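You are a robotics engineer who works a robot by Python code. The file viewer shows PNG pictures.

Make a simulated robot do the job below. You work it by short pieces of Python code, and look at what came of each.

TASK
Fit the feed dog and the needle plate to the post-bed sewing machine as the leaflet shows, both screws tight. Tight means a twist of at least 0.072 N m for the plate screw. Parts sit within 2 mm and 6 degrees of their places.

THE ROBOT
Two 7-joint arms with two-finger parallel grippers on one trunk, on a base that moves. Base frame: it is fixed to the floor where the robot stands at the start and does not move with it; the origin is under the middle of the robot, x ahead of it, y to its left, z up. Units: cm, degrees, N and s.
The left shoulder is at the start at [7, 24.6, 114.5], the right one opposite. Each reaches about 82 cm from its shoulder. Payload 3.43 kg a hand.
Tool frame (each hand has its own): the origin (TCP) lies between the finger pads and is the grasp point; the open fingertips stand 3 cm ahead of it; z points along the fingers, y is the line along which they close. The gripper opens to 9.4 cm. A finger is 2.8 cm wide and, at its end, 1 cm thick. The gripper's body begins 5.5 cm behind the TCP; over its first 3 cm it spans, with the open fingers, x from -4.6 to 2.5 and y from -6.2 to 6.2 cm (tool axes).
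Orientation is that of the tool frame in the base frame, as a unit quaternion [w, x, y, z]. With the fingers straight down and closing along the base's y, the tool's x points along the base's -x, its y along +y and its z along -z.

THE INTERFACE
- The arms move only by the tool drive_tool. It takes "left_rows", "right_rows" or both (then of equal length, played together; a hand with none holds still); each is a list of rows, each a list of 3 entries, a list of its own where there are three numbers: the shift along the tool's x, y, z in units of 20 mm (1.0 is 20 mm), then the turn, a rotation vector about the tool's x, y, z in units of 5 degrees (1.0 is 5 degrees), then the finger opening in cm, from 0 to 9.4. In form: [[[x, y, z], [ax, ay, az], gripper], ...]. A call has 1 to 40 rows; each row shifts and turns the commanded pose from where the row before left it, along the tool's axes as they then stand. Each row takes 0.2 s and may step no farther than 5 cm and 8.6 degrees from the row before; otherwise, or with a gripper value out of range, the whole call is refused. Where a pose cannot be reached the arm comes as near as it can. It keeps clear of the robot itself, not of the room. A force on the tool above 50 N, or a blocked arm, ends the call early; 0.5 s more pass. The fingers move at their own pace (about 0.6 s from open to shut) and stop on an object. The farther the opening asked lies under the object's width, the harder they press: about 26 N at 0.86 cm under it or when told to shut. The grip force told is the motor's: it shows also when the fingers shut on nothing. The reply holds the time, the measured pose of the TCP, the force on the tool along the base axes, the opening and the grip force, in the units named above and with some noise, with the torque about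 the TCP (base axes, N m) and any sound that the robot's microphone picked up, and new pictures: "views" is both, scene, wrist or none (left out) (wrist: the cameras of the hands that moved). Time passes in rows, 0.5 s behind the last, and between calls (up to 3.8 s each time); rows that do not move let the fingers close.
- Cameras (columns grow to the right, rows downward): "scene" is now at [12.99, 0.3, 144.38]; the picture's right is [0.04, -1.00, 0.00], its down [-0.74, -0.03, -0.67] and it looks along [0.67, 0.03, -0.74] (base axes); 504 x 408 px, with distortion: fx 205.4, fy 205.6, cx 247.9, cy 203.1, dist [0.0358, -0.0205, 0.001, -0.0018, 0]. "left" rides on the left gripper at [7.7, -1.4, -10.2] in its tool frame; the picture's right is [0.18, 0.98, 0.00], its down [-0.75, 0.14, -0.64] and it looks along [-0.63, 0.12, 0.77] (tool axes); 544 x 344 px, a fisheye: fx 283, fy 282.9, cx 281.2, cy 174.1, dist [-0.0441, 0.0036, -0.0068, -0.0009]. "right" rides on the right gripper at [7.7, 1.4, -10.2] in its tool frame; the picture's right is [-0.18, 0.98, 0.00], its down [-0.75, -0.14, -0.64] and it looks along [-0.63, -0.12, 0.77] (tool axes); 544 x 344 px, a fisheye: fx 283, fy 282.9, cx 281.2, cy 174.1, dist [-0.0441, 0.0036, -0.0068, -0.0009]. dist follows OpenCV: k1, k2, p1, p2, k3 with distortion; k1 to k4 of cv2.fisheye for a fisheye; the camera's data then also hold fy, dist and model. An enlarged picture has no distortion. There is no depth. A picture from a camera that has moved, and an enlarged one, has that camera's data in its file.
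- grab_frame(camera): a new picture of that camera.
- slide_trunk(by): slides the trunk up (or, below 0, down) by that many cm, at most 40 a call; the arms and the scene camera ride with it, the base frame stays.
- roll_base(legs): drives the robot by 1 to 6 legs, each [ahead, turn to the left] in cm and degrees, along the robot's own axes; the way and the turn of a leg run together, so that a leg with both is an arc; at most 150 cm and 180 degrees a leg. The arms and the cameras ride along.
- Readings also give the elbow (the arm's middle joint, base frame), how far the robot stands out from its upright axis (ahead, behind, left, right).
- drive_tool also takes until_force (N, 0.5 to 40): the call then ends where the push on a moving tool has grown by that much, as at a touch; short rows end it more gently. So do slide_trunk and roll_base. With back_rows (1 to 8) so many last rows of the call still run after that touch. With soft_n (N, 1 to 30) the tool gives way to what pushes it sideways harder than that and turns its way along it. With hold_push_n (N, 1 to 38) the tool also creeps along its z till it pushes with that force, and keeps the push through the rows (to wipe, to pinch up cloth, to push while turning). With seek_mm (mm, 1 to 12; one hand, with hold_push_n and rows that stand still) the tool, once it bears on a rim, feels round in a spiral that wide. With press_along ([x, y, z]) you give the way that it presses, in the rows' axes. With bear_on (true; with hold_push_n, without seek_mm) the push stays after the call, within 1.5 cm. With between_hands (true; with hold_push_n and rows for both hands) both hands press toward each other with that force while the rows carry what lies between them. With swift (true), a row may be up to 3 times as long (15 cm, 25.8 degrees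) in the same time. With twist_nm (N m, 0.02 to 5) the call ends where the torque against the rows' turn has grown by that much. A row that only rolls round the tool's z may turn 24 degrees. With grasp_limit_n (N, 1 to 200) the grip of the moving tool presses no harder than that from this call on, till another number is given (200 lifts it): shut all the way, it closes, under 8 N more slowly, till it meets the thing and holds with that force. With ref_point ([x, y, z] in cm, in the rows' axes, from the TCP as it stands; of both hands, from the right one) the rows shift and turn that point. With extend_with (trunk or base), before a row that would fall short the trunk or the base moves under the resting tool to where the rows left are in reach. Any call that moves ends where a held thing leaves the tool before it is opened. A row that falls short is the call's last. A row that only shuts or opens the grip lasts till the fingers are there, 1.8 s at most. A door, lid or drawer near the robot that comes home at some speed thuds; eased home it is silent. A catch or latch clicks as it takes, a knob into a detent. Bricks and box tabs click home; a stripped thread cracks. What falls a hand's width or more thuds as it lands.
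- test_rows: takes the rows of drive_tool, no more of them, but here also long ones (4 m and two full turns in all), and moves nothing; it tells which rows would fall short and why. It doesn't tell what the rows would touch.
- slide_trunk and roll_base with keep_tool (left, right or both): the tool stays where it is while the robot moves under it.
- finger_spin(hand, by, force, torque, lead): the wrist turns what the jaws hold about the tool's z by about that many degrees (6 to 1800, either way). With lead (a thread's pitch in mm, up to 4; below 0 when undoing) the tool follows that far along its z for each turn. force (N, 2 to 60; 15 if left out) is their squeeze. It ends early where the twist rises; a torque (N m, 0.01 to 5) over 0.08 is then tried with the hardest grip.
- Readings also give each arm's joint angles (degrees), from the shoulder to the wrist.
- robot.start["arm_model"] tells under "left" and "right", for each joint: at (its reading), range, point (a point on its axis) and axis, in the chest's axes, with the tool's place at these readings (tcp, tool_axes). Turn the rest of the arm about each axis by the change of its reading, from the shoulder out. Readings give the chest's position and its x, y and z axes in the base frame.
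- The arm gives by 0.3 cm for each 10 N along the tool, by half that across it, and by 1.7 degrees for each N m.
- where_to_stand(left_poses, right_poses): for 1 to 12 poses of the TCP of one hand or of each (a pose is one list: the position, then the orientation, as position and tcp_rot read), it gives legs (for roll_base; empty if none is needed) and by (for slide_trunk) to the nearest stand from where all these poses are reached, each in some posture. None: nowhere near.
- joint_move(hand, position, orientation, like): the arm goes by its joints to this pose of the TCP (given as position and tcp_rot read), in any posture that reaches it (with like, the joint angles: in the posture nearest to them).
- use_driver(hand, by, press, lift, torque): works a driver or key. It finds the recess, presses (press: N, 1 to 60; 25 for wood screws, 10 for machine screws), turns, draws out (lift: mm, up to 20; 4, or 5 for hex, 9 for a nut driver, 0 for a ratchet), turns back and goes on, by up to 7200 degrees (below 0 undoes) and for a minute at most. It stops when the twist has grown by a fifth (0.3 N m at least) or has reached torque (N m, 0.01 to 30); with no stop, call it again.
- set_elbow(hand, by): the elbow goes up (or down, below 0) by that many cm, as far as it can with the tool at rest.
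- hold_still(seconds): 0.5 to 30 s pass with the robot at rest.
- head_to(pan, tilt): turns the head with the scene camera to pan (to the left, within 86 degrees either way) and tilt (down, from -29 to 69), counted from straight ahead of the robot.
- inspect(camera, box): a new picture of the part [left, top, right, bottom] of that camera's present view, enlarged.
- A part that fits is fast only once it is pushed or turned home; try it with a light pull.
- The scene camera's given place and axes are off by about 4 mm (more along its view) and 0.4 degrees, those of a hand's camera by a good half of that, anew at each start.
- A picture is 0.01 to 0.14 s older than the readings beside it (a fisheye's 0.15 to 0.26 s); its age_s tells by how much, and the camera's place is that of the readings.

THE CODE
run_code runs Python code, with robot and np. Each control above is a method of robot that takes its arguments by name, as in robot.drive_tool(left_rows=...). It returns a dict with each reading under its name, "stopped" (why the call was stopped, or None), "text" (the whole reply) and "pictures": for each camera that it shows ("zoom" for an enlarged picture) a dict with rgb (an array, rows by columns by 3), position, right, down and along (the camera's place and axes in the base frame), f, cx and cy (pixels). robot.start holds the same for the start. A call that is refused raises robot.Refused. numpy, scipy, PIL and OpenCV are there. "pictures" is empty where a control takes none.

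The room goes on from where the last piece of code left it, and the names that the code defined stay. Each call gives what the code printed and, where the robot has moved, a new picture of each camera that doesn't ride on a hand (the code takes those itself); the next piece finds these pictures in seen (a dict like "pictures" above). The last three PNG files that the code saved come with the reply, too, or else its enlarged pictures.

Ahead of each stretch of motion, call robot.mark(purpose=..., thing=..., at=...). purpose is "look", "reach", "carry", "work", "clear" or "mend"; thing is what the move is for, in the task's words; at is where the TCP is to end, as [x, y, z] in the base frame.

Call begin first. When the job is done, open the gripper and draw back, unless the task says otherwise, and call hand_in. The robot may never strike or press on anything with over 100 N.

Request:
begin()

```text
The code runs in /workdir/runs/start0.
t: 0.0
left_position: [51.05, 31.46, 113.05]
left_tcp_rot: [0.0, 0.001, 1.0, 0.0]
left_contact_force: [-0.1, 0.4, 0.1]
left_ft_torque: [-0.02, 0.0, -0.03]
left_width: 9.41
left_grip_force: 0.0
left_joint angles: [160.7, -1.5, -12.2, 91.8, 29.4, -82.5, 10.6]
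left_elbow: [19.37, 24.09, 140.83]
right_position: [34.18, -10.65, 122.16]
right_tcp_rot: [0.0, 0.0, 1.0, 0.0]
right_contact_force: [-0.6, 0.2, -0.1]
right_ft_torque: [0.0, 0.03, 0.0]
right_width: 9.39
right_grip_force: 0.0
right_joint angles: [151.7, 38.3, 71.4, 110.5, 101.5, 117.8, -152.9]
right_elbow: [19.56, -40.21, 135.64]
trunk travel left (down, up): [-72.5, 11.5]
robot x, y, heading: [0.06, -0.08, -0.1]
stands out: [55.7, 27.2, 37.7, 47.4]
chest position: [-0.08, -0.03, 114.55]
chest axes: [[1.0, 0.0, -0.0001], [0.0, 1.0, 0.0], [0.0001, 0.0, 1.0]]
head pan, tilt: [2.2, 47.7]
at 0 s; pictures: scene
```

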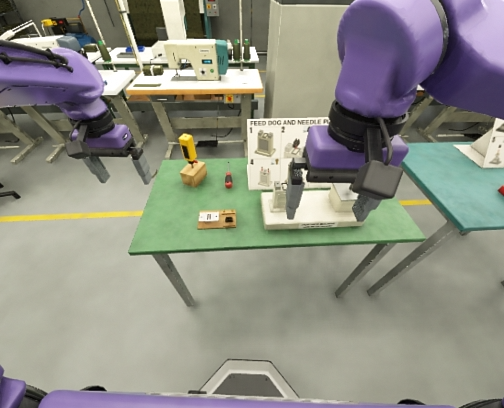

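```python
from PIL import Image
print(robot.start.keys())
print(robot.start['arm_model'])
def save(p,name,scale=1):
    im=Image.fromarray(p['rgb'])
    if scale!=1: im=im.resize((int(im.width*scale),int(im.height*scale)),Image.LANCZOS)
    im.save(name)
r=robot.inspect(camera='scene',box=[240,110,340,200])
print(r['text']); p=r['pictures']['zoom']; print({k:v for k,v in p.items() if k!='rgb'},p['rgb'].shape)
save(p,'a.png')
r=robot.grab_frame(camera='right'); save(r['pictures']['right'],'b.png',2)
r=robot.grab_frame(camera='left'); save(r['pictures']['left'],'c.png',2)
```

```text
dict_keys(['stopped', 'text', 't', 'left_position', 'left_tcp_rot', 'left_contact_force', 'left_ft_torque', 'left_width', 'left_grip_force', 'left_joint angles', 'left_elbow', 'right_position', 'right_tcp_rot', 'right_contact_force', 'right_ft_torque', 'right_width', 'right_grip_force', 'right_joint angles', 'right_elbow', 'trunk travel left (down, up)', 'robot x, y, heading', 'stands out', 'chest position', 'chest axes', 'head pan, tilt', 'pictures', 'arm_model'])
{'left': {'at': [160.68, -1.5, -12.17, 91.82, 29.43, -82.48, 10.64], 'range': [[-66.0, 170.0], [-23.0, 147.0], [-147.0, 147.0], [2.0, 144.0], [-164.0, 164.0], [-164.0, 164.0], [-172.0, 172.0]], 'point': [[6.99, 17.71, 0.01], [6.99, 24.63, 0.01], [9.86, 24.4, 8.2], [19.3, 24.49, 26.38], [30.14, 26.7, 25.42], [50.92, 31.51, 17.51], [50.92, 31.51, 12.01]], 'axis': [[0.0, -1.0, 0.0], [-0.9437, 0.0, 0.3308], [-0.3306, 0.0262, -0.9434], [-0.1904, 0.9772, 0.0939], [-0.9134, -0.2114, 0.348], [-0.1601, -0.851, 0.5002], [-0.0004, 0.0001, 1.0]], 'slides': [False, False, False, False, False, False, False], 'tcp': [50.92, 31.51, -1.49], 'tool_axes': [[-1.0, 0.0, -0.0004], [0.0, 1.0, -0.0001], [0.0004, -0.0001, -1.0]]}, 'right': {'at': [151.66,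 38.26, 71.41, 110.54, 101.51, 117.79, -152.91], 'range': [[-66.0, 170.0], [-23.0, 147.0], [-147.0, 147.0], [2.0, 144.0], [-164.0, 164.0], [-164.0, 164.0], [-172.0, 172.0]], 'point': [[6.99, -17.71, 0.01], [6.99, -24.63, 0.01], [10.22, -30.01, 6.01], [19.43, -40.35, 21.1], [25.26, -31.51, 24.47], [34.19, -10.72, 26.73], [34.2, -10.72, 21.23]], 'axis': [[0.0, -1.0, 0.0], [0.8802, 0.0, -0.4746], [0.3727, -0.6192, 0.6912], [-0.7406, 0.2504, 0.6236], [0.3929, 0.9142, 0.0995], [-0.394, 0.7709, -0.5004], [0.0005, -0.0001, -1.0]], 'slides': [False, False, False, False, False, False, False], 'tcp': [34.2, -10.72, 7.73], 'tool_axes': [[-1.0, 0.0, -0.0005], [0.0, 1.0, -0.0001], [0.0005, -0.0001, -1.0]]}}
4.57 times; it has an f, cx and cy of its own
{'position': array([ 12.99,   0.3 , 144.38]), 'right': array([ 0.0375, -0.9993,  0.    ]), 'down': array([-0.7396, -0.0278, -0.6725]), 'along': array([ 0.672 ,  0.0252, -0.7401]), 'f': 937.7, 'cx': 60.6, 'cy': 422.3, 'age_s': 0.024} (408, 504, 3)
at 0 s; pictures: a.png, b.png, c.png
```

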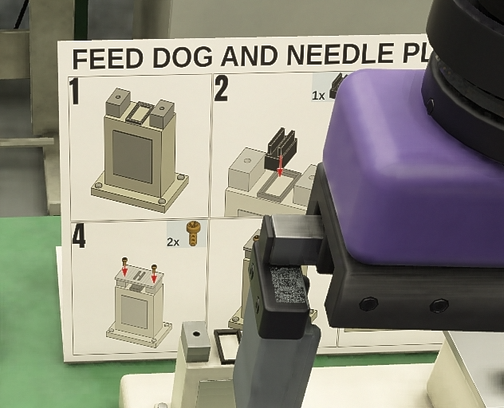

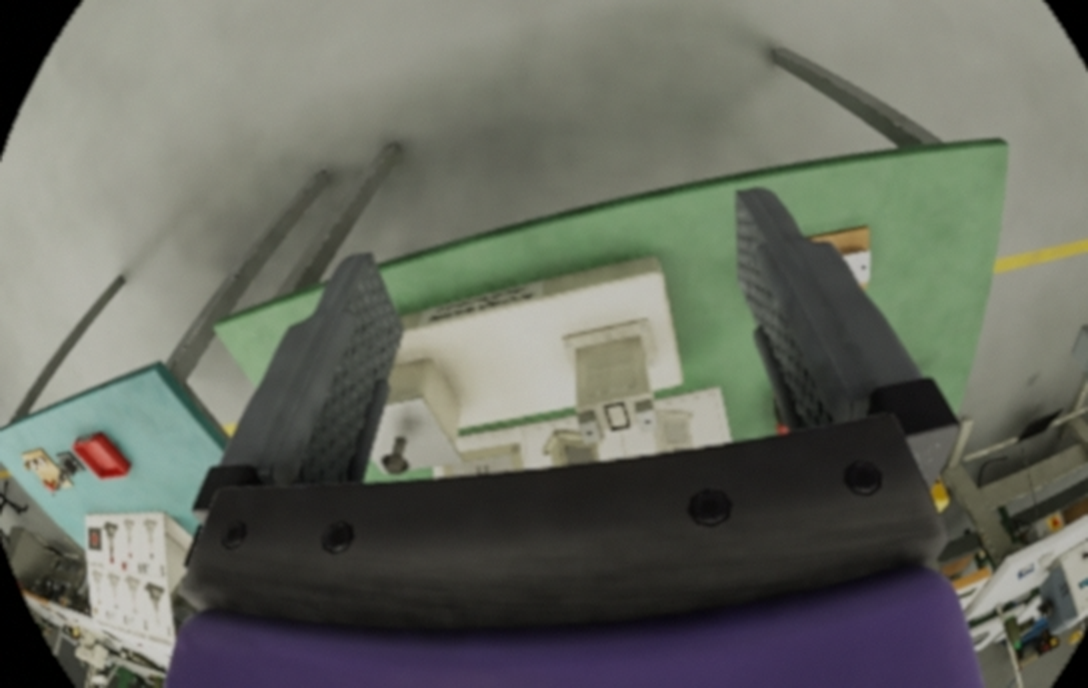

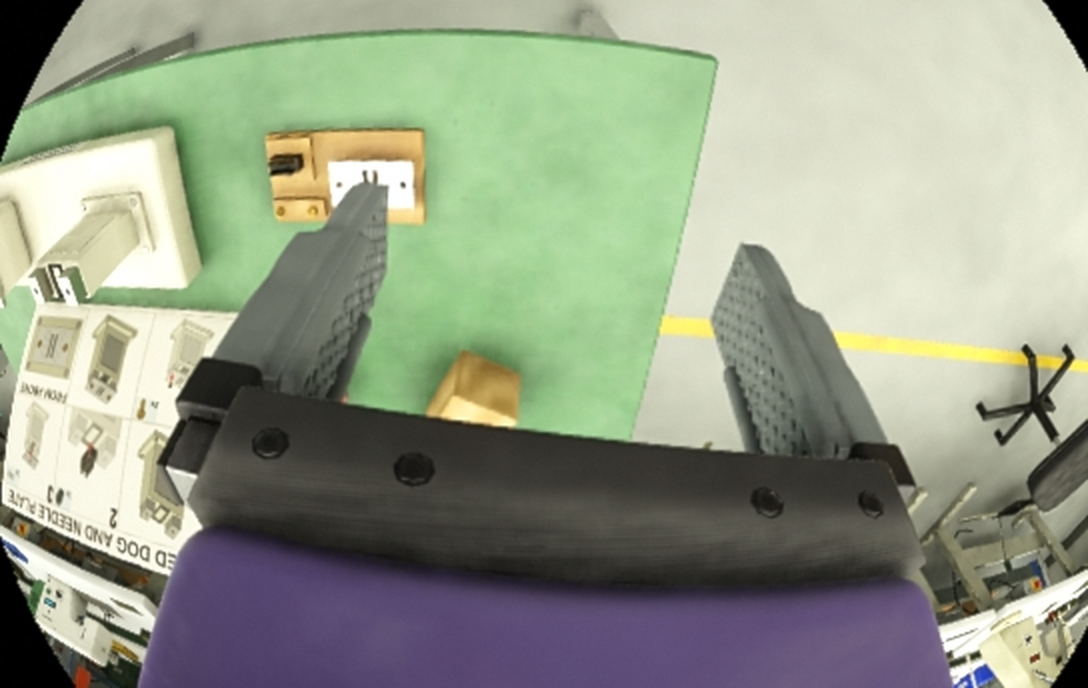

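```python
def zoom(cam,box,name=None,scale=1,rot=False):
    r=robot.inspect(camera=cam,box=box); p=r['pictures']['zoom']
    if name:
        im=Image.fromarray(p['rgb'])
        if scale!=1: im=im.resize((int(im.width*scale),int(im.height*scale)),Image.LANCZOS)
        if rot: im=im.rotate(180)
        im.save(name)
    return p
z1=zoom('left',[0,140,130,300],'a.png',2.5,True)
z2=zoom('scene',[185,195,250,240],'b.png',2)
z3=zoom('scene',[165,125,250,200],'c.png',2)
for z in (z1,z2,z3): print({k:v for k,v in z.items() if k!='rgb'},z['rgb'].shape)
```

```text
{'position': array([ 43.03,  30.06, 123.3 ]), 'right': array([-1.845e-01,  9.828e-01, -6.000e-04]), 'down': array([0.7544, 0.142 , 0.6408]), 'along': array([ 0.6299,  0.1177, -0.7677]), 'f': 230.6, 'cx': 494.2, 'cy': 49.4, 'age_s': 0.212} (544, 544, 3)
{'position': array([ 12.99,   0.3 , 144.38]), 'right': array([ 0.0375, -0.9993,  0.    ]), 'down': array([-0.7396, -0.0278, -0.6725]), 'along': array([ 0.672 ,  0.0252, -0.7401]), 'f': 1599.7, 'cx': 487.6, 'cy': 92.2, 'age_s': 0.024} (408, 504, 3)
{'position': array([ 12.99,   0.3 , 144.38]), 'right': array([ 0.0375, -0.9993,  0.    ]), 'down': array([-0.7396, -0.0278, -0.6725]), 'along': array([ 0.672 ,  0.0252, -0.7401]), 'f': 1123.9, 'cx': 471.0, 'cy': 425.1, 'age_s': 0.024} (408, 504, 3)
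at 0 s; pictures: a.png, b.png, c.png
```

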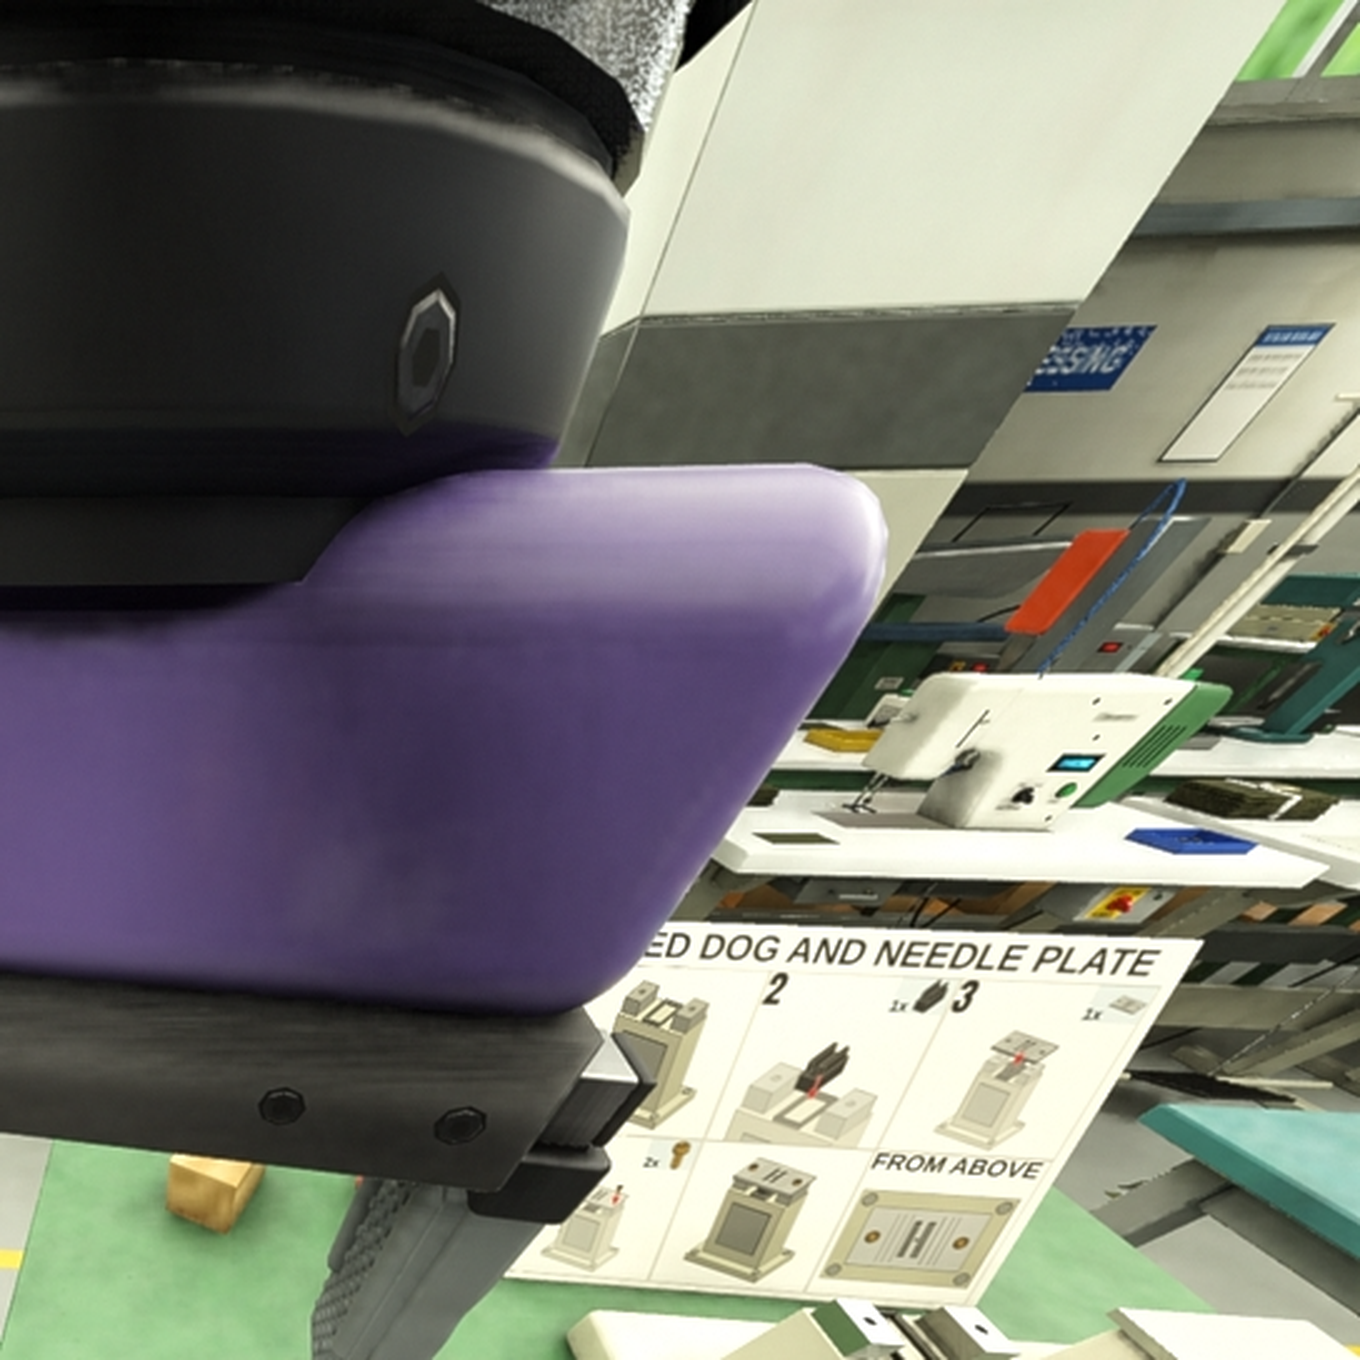

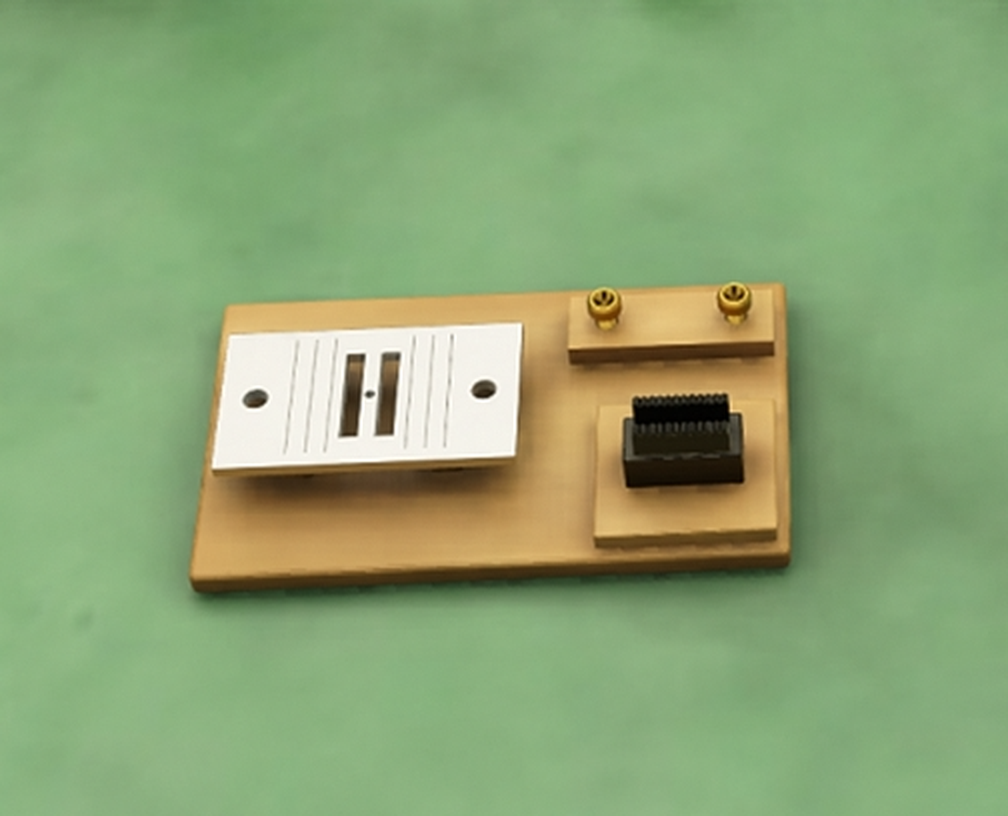

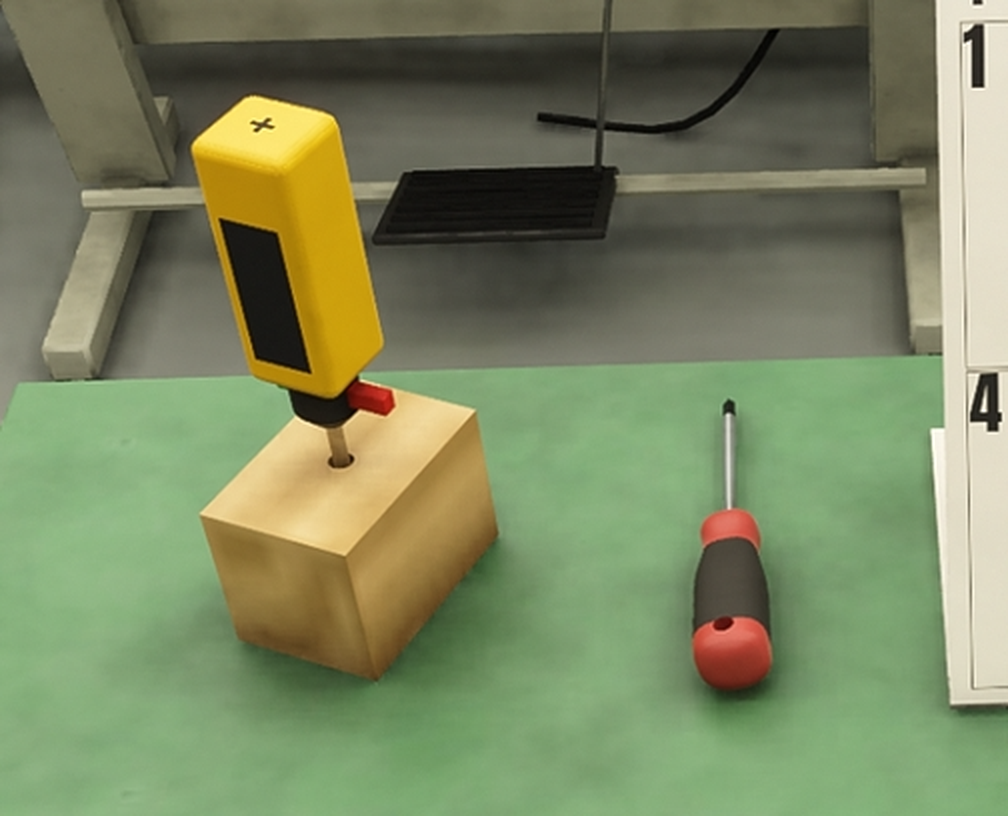

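```python
z1=zoom('left',[5,150,65,215],'a.png',2,True)
z2=zoom('left',[10,200,80,262],'b.png',2,True)
z3=zoom('scene',[245,115,310,170],'c.png',2)
```

```text
at 0 s; pictures: a.png, b.png, c.png
```

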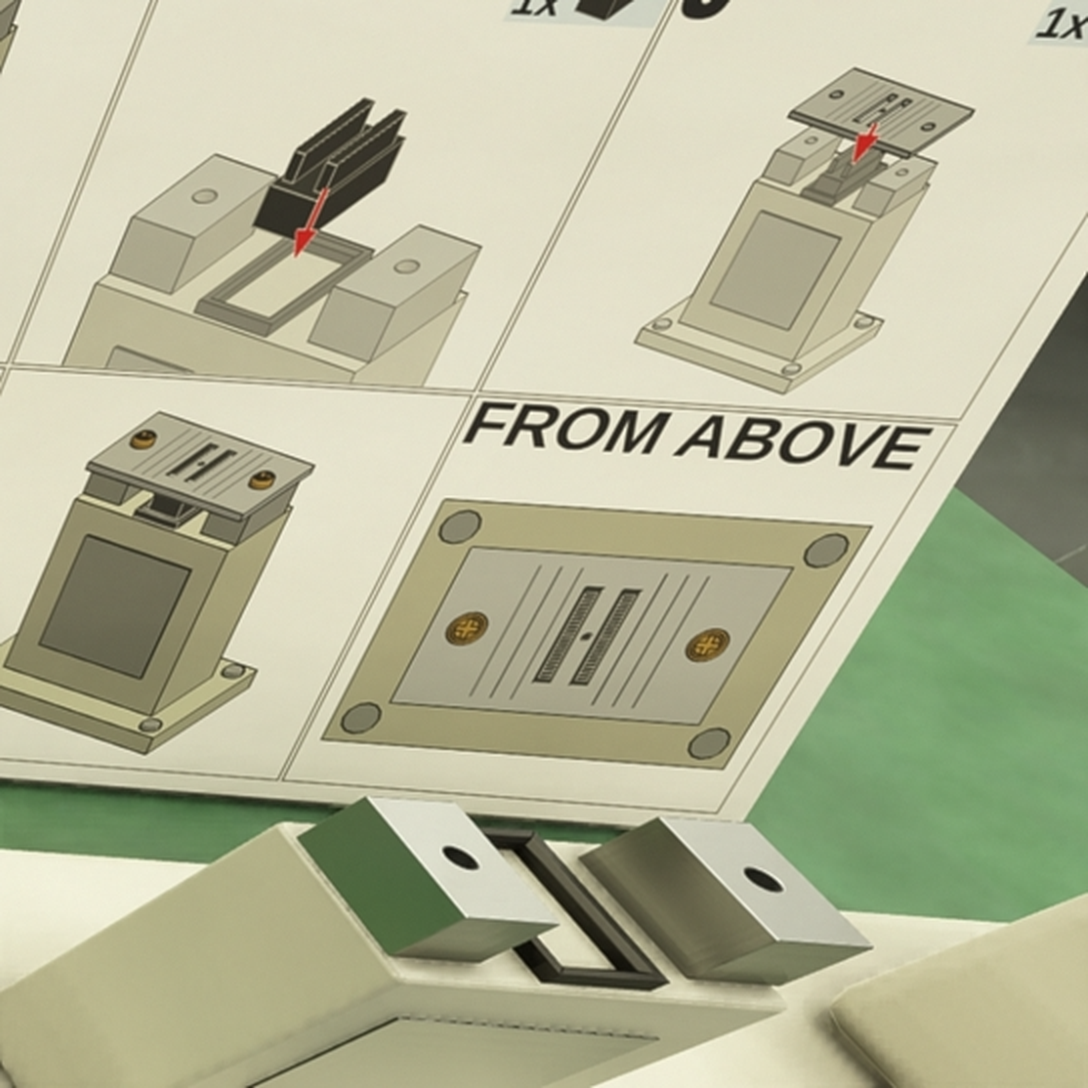

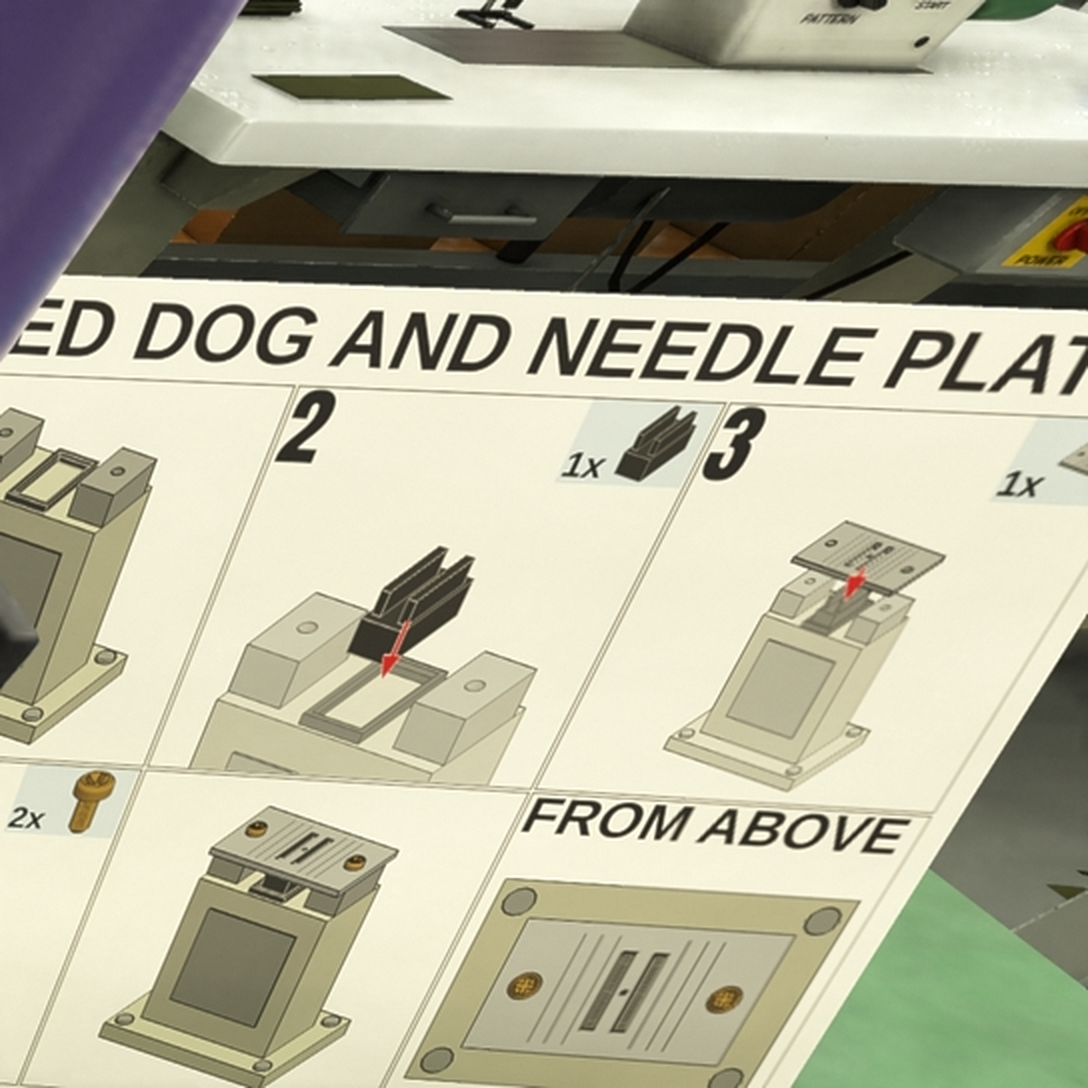

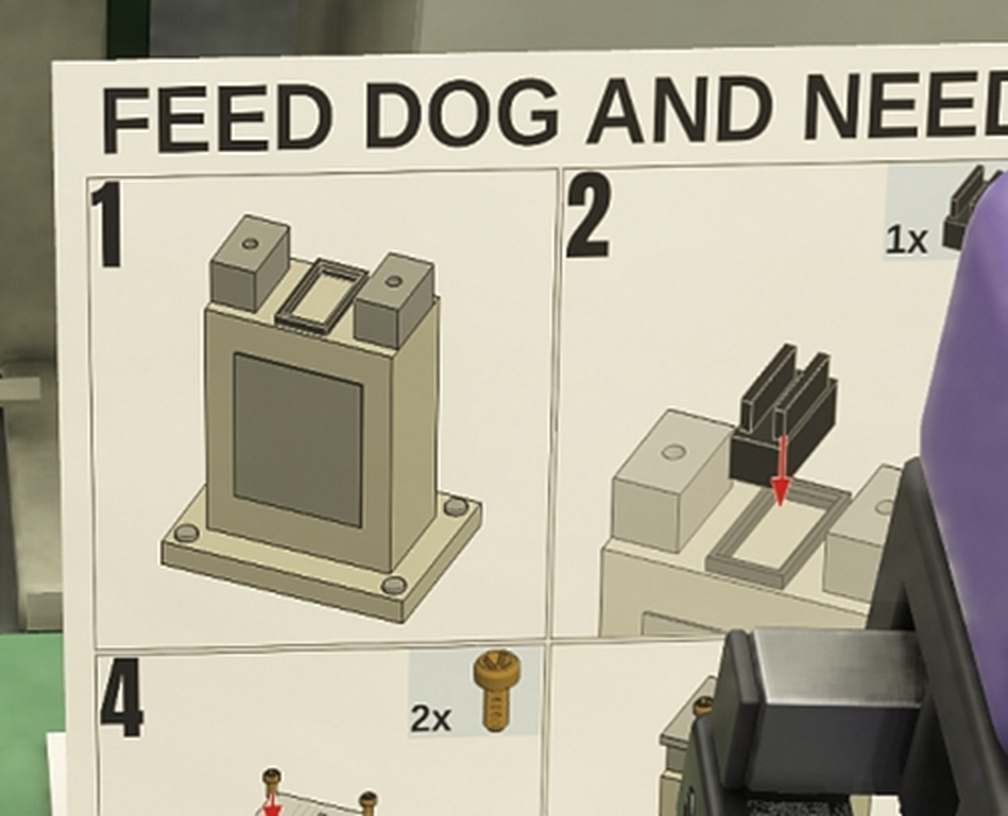

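```python
zs_tray=zoom('scene',[195,205,240,232],'a.png',2)
zl_tray=zoom('left',[128,58,218,118],'b.png',2)
zs_dog=zoom('scene',[220,208,240,228],'c.png',2)
for z in (zs_tray,zl_tray,zs_dog): print({k:v for k,v in z.items() if k!='rgb'},z['rgb'].shape)
```

```text
{'position': array([ 12.99,   0.3 , 144.38]), 'right': array([ 0.0375, -0.9993,  0.    ]), 'down': array([-0.7396, -0.0278, -0.6725]), 'along': array([ 0.672 ,  0.0252, -0.7401]), 'f': 2310.3, 'cx': 592.8, 'cy': 31.3, 'age_s': 0.024} (408, 504, 3)
{'position': array([ 43.03,  30.06, 123.3 ]), 'right': array([-1.845e-01,  9.828e-01, -6.000e-04]), 'down': array([0.7544, 0.142 , 0.6408]), 'along': array([ 0.6299,  0.1177, -0.7677]), 'f': 1259.8, 'cx': 835.3, 'cy': 717.8, 'age_s': 0.212} (544, 544, 3)
{'position': array([ 12.99,   0.3 , 144.38]), 'right': array([ 0.0375, -0.9993,  0.    ]), 'down': array([-0.7396, -0.0278, -0.6725]), 'along': array([ 0.672 ,  0.0252, -0.7401]), 'f': 2883.5, 'cx': 503.3, 'cy': -4.6, 'age_s': 0.024} (408, 504, 3)
at 0 s; pictures: a.png, b.png, c.png
```

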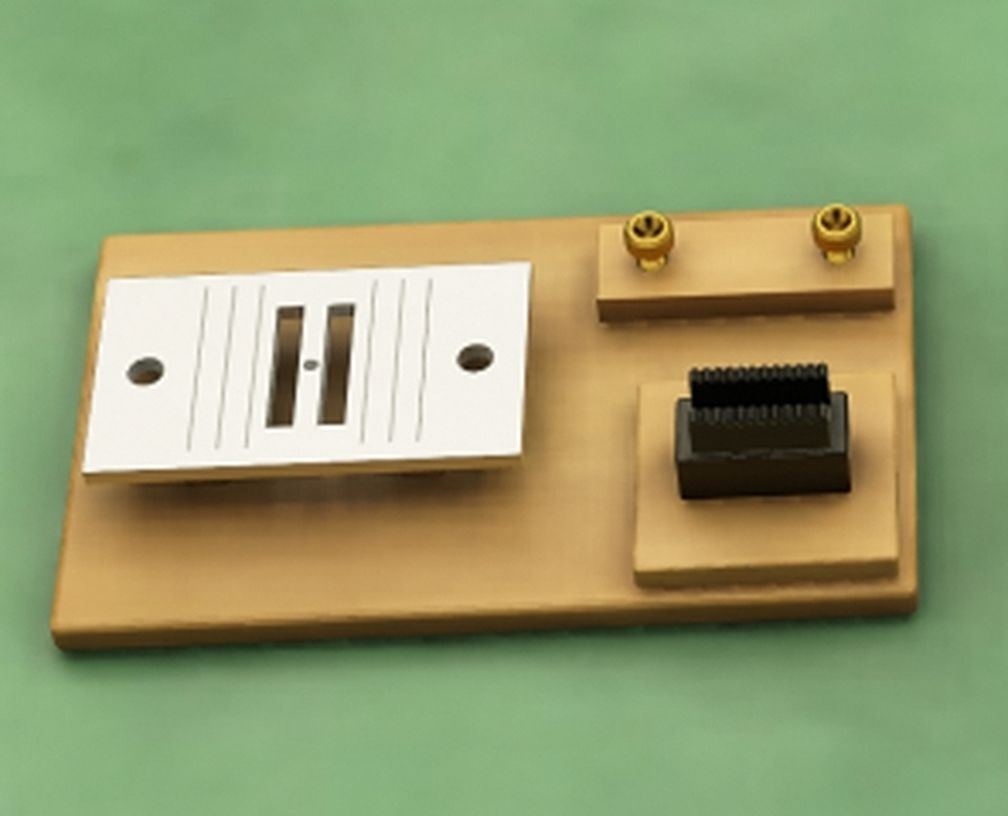

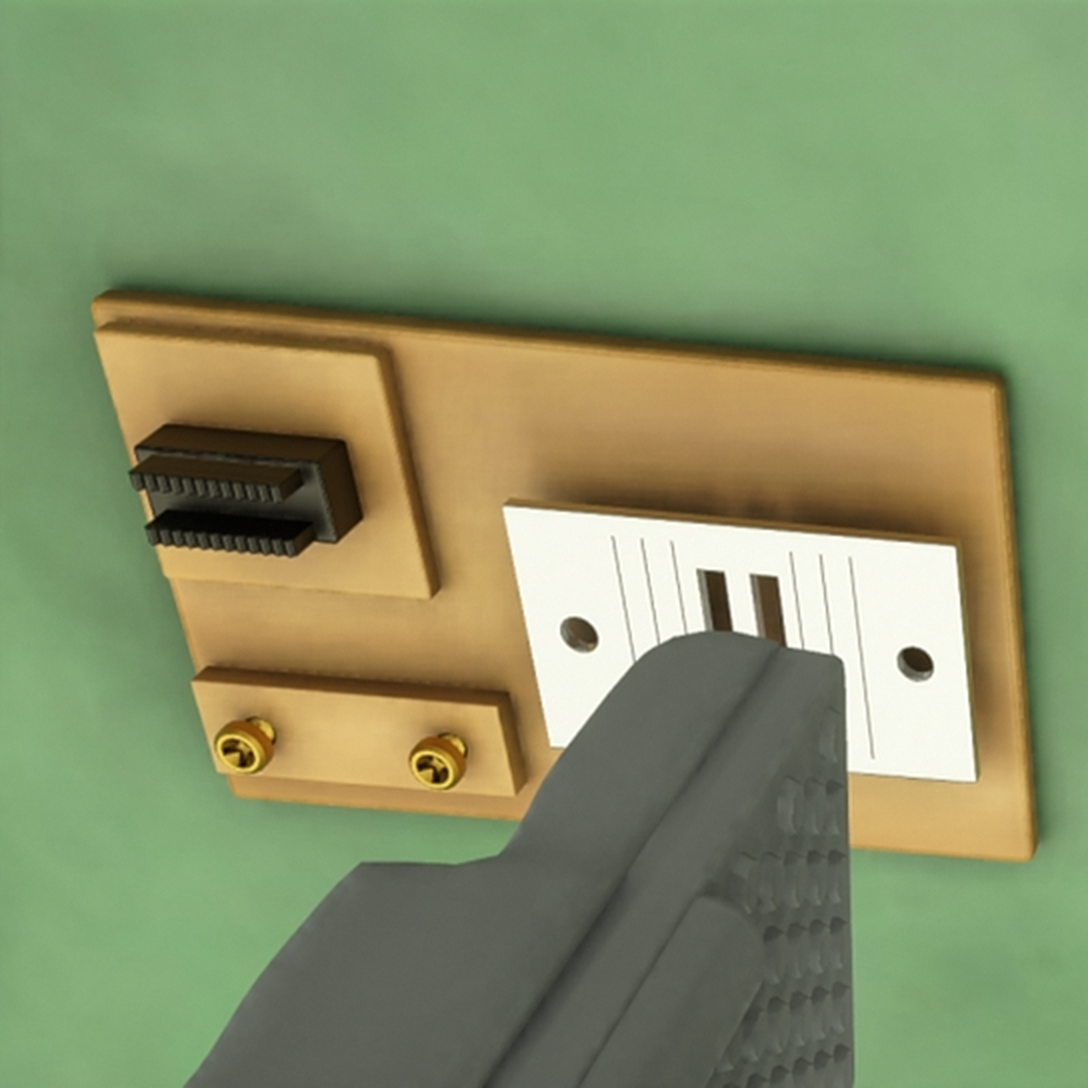

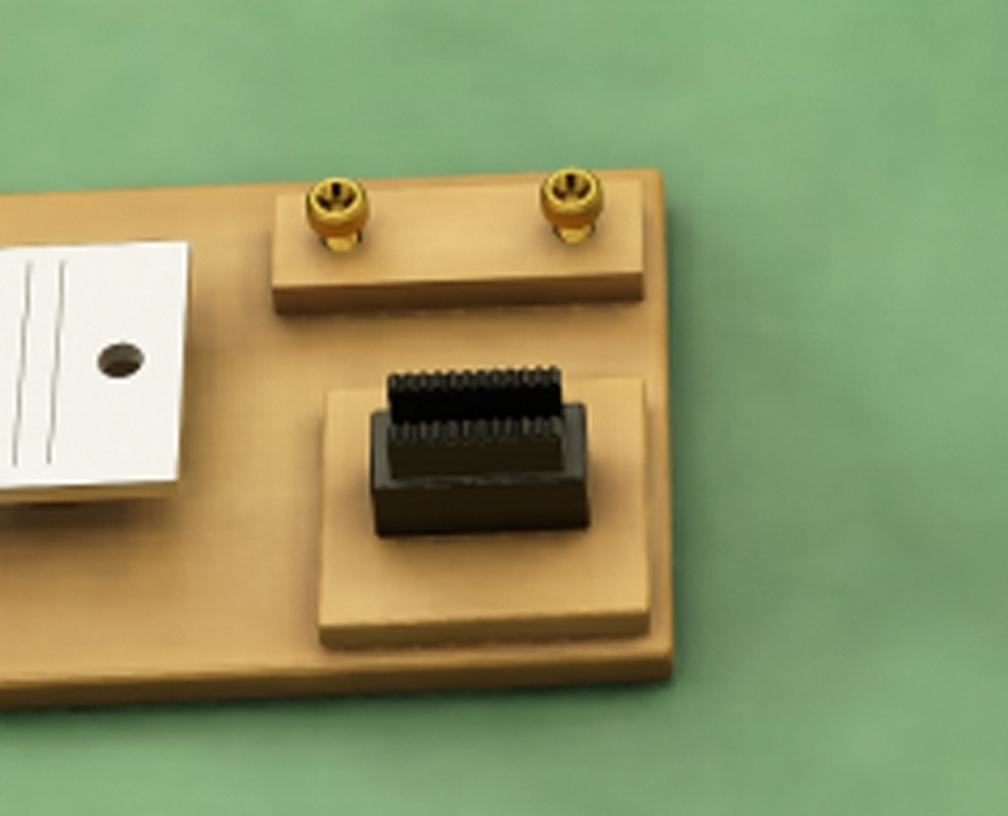

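```python
np.set_printoptions(precision=3,suppress=True,linewidth=150)
def ray(p,u,v,s=2):
    # u,v in a picture scaled by s
    u=(u+0.5)/s-0.5; v=(v+0.5)/s-0.5
    d=np.array(p['along'])+np.array(p['right'])*(u-p['cx'])/p['f']+np.array(p['down'])*(v-p['cy'])/p['f']
    return np.array(p['position'],float),d/np.linalg.norm(d)
def tri(*rays):
    A=np.zeros((3,3));b=np.zeros(3)
    for o,d in rays:
        M=np.eye(3)-np.outer(d,d);A+=M;b+=M@o
    x=np.linalg.solve(A,b)
    return x,[round(float(np.linalg.norm((np.eye(3)-np.outer(d,d))@(x-o))),3) for o,d in rays]
def onz(r,z):
    o,d=r; return o+d*(z-o[2])/d[2]
def proj(p,X,s=2):
    d=np.array(X,float)-p['position']; z=d@p['along']
    return (np.array([p['cx']+p['f']*(d@p['right'])/z,p['cy']+p['f']*(d@p['down'])/z])+0.5)*s-0.5
pts={'plate holeL':((145,371),(915,663)),'plate holeR':((475,357),(579,634)),
'plate nearL':((83,472),(957,546)),'plate nearR':((521,456),(503,506)),'plate farL':((107,279),(976,781)),
'screwL':((648,226),(433,768)),'screwR':((836,219),(240,751)),
'dogblock nearL':((634,571),(377,354)),'dogblock nearR':((897,561),(95,333)),
'dog body top nearL':((677,460),(320,461)),'dog body top nearR':((850,453),(135,447)),
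'dog bot nearL':((681,498),(343,440)),'dog bot nearR':((851,491),(165,425)),
'tray nearL':((52,630),(997,390)),'tray nearR':((916,593),(92,303)),
'dog tooth nearL':((690,412),(283,487)),'dog tooth nearR':((830,408),(130,475)),
'dog tooth farL':((691,370),(296,545)),'dog tooth farR':((828,366),(146,532)),
}
for k,(a,b) in pts.items(): print(k,*tri(ray(zs_tray,*a),ray(zl_tray,*b)))
zs_post=zoom('scene',[262,172,305,215],'a.png',2)
zl_post=zoom('left',[8,122,50,160],'b.png',2)
zr_post=zoom('right',[280,185,340,228],'c.png',2)
```

```text
plate holeL [62.91  20.396 80.784] [0.133, 0.133]
plate holeR [63.459 14.662 80.768] [0.135, 0.135]
plate nearL [60.742 21.079 80.668] [0.125, 0.125]
plate nearR [61.435 13.574 80.646] [0.162, 0.162]
plate farL [64.947 21.467 80.802] [0.129, 0.129]
screwL [66.402 11.941 80.973] [0.126, 0.126]
screwR [66.72   8.584 80.941] [0.124, 0.124]
dogblock nearL [59.599 11.474 79.86 ] [0.131, 0.131]
dogblock nearR [60.079  6.971 79.808] [0.183, 0.183]
dog body top nearL [61.096 10.814 81.046] [0.117, 0.117]
dog body top nearR [61.413  7.854 81.01 ] [0.139, 0.139]
dog bot nearL [61.063 10.809 80.048] [0.145, 0.145]
dog bot nearR [61.381  7.884 79.981] [0.149, 0.149]
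tray nearL [58.531 21.424 79.126] [0.157, 0.157]
tray nearR [59.864  6.661 79.156] [0.164, 0.164]
dog tooth nearL [61.289 10.566 82.039] [0.041, 0.041]
dog tooth nearR [61.517  8.178 82.024] [0.075, 0.075]
dog tooth farL [62.214 10.641 82.051] [0.062, 0.062]
dog tooth farR [62.406  8.285 82.072] [0.089, 0.089]
at 0 s; pictures: a.png, b.png, c.png
```

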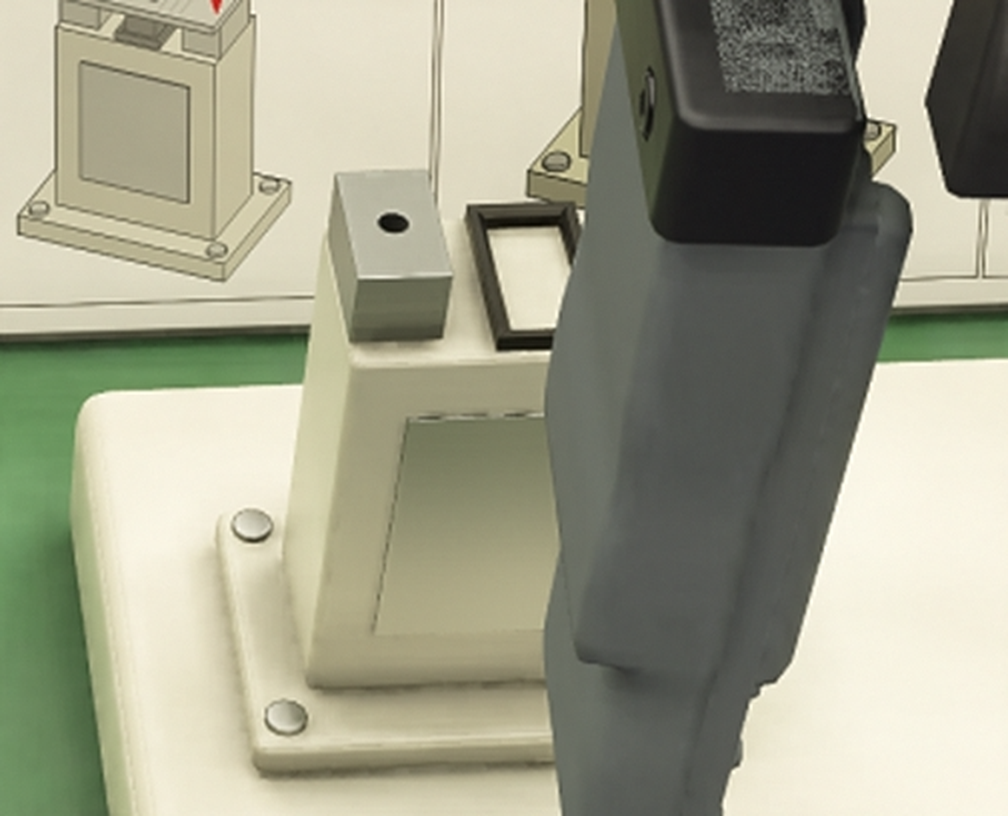

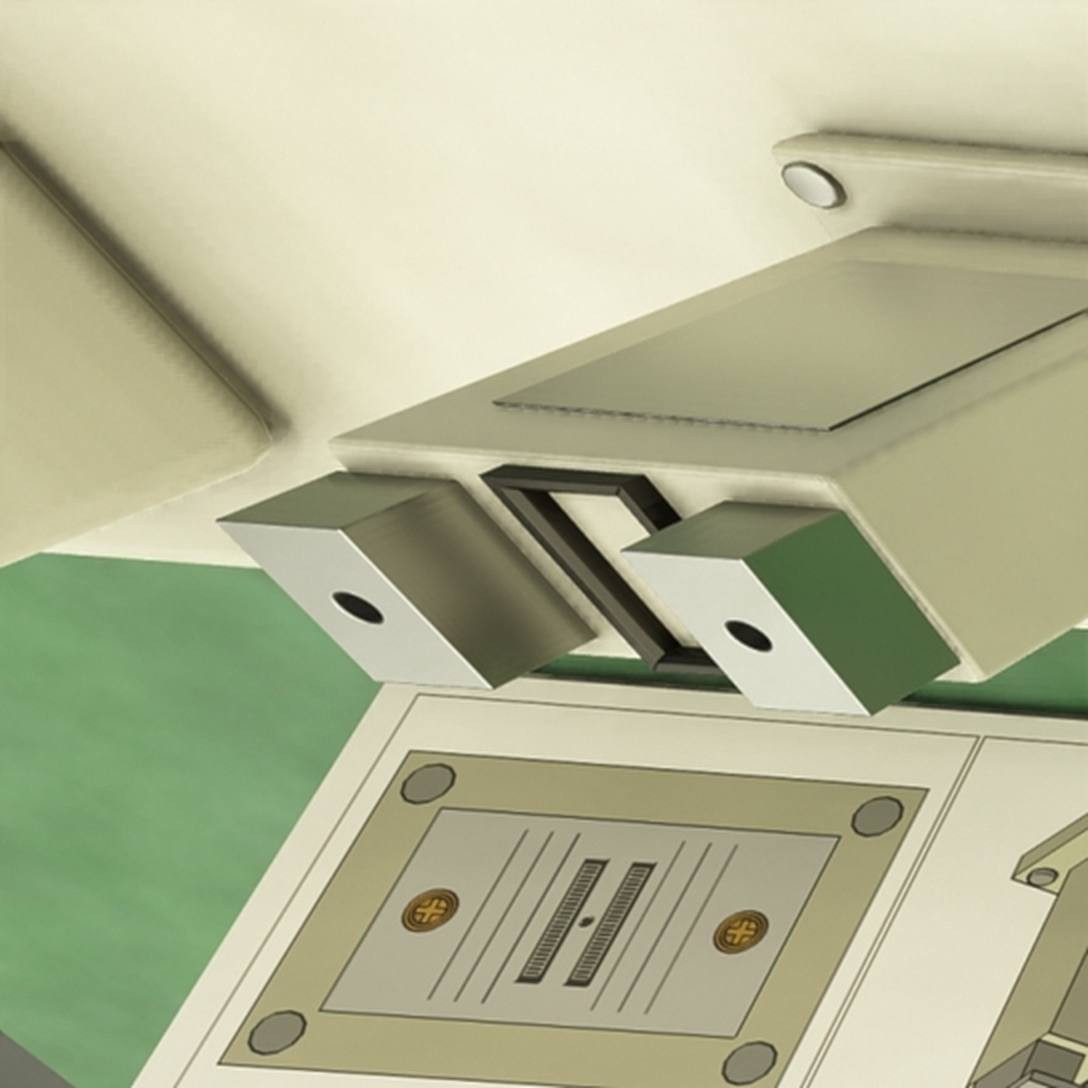

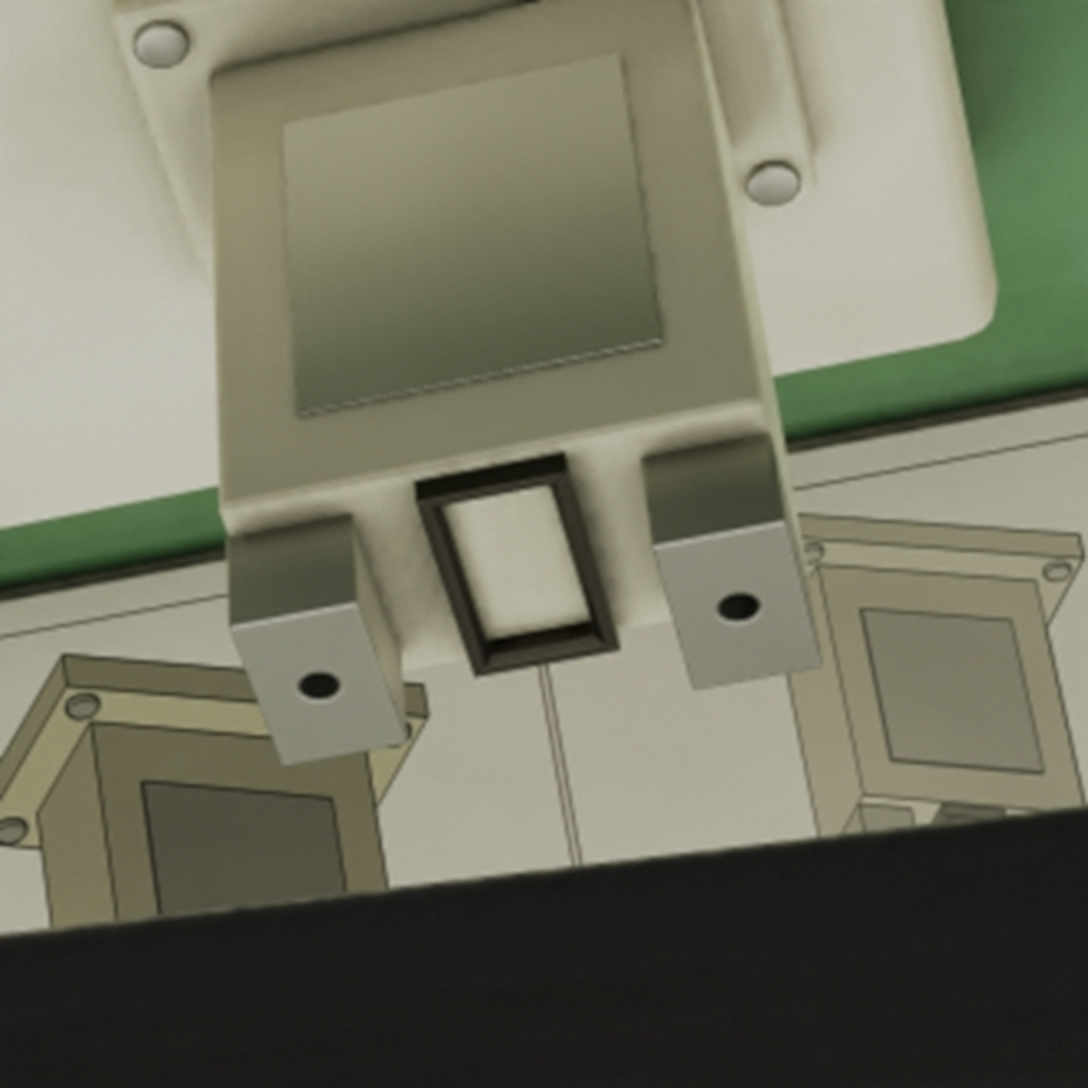

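```python
P={'holeL':((393,223),(747,636),(739,606)),'holeR':(None,(358,607),(319,685)),
'bossL nearL':((358,279),(741,560),(784,521)),'bossL nearR':((453,277),(621,550),(655,546)),
'bossL farL':((335,172),(868,714),(822,666)),'bossL farR':((429,169),(750,708),(695,689)),
'bossR nearL':(None,(340,529),(357,602)),'bossR nearR':(None,(217,520),(231,627)),
'bossR farL':(None,(490,688),(407,741)),'bossR farR':(None,(371,681),(283,765)),
'bossL bot nearL':((349,340),(842,510),(768,433)),'bossL bot nearR':((443,337),(725,501),(643,457)),
'rim nearL':((497,338),(617,487),(568,470)),'rim nearR':(None,(481,476),(417,498)),
'rim farL':((466,205),None,(620,648)),'rim farR':((576,202),(653,668),(477,676)),
'rim bot nearL':((497,350),(642,474),(566,453)),
'bolt farL':((252,524),None,(773,184)),'bolt nearR':(None,(811,186),(161,45)),
}
for k,v in P.items():
    rs=[ray(z,*a) for z,a in zip((zs_post,zl_post,zr_post),v) if a]
    print(k,*tri(*rs), '| LR:', tri(*rs[-2:])[0] if len(rs)==3 else '')
zs_drv=zoom('scene',[170,128,215,192],'a.png',2)
zl_drv=zoom('left',[200,165,275,225],'b.png',2)
zr_m=zoom('right',[150,120,370,250],'c.png',2,True)
```

```text
holeL [67.764 -8.361 95.112] [0.283, 0.042, 0.244] | LR: [67.883 -8.455 95.172]
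holeR [ 68.429 -14.253  95.166] [0.097, 0.097] | LR: 
bossL nearL [66.248 -7.632 95.076] [0.286, 0.036, 0.254] | LR: [66.364 -7.725 95.139]
bossL nearR [66.389 -9.371 95.08 ] [0.293, 0.035, 0.261] | LR: [66.502 -9.446 95.158]
bossL farL [69.129 -7.348 95.124] [0.277, 0.021, 0.264] | LR: [69.25  -7.445 95.177]
bossL farR [69.268 -9.112 95.162] [0.286, 0.049, 0.238] | LR: [69.387 -9.195 95.231]
bossR nearL [ 66.877 -13.496  95.156] [0.1, 0.1] | LR: 
bossR nearR [ 67.042 -15.243  95.167] [0.102, 0.102] | LR: 
bossR farL [ 69.778 -13.227  95.19 ] [0.095, 0.095] | LR: 
bossR farR [ 69.943 -14.997  95.219] [0.086, 0.086] | LR: 
bossL bot nearL [66.273 -7.635 93.436] [0.258, 0.026, 0.246] | LR: [66.38  -7.734 93.48 ]
bossL bot nearR [66.401 -9.37  93.466] [0.251, 0.027, 0.229] | LR: [66.499 -9.443 93.526]
rim nearL [ 66.085 -10.355  93.84 ] [0.309, 0.073, 0.238] | LR: [ 66.212 -10.465  93.901]
rim nearR [ 66.433 -12.547  93.847] [0.075, 0.075] | LR: 
rim farL [ 71.219 -10.178  92.499] [0.247, 0.247] | LR: 
rim farR [ 69.931 -12.124  93.829] [0.282, 0.023, 0.26] | LR: [ 70.044 -12.196  93.903]
rim bot nearL [ 66.102 -10.374  93.472] [0.27, 0.026, 0.251] | LR: [ 66.209 -10.46   93.532]
bolt farL [72.308 -6.787 81.924] [0.206, 0.206] | LR: 
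bolt nearR [ 65.871 -15.906  84.132] [0.068, 0.068] | LR:
at 0 s; pictures: a.png, b.png, c.png
```

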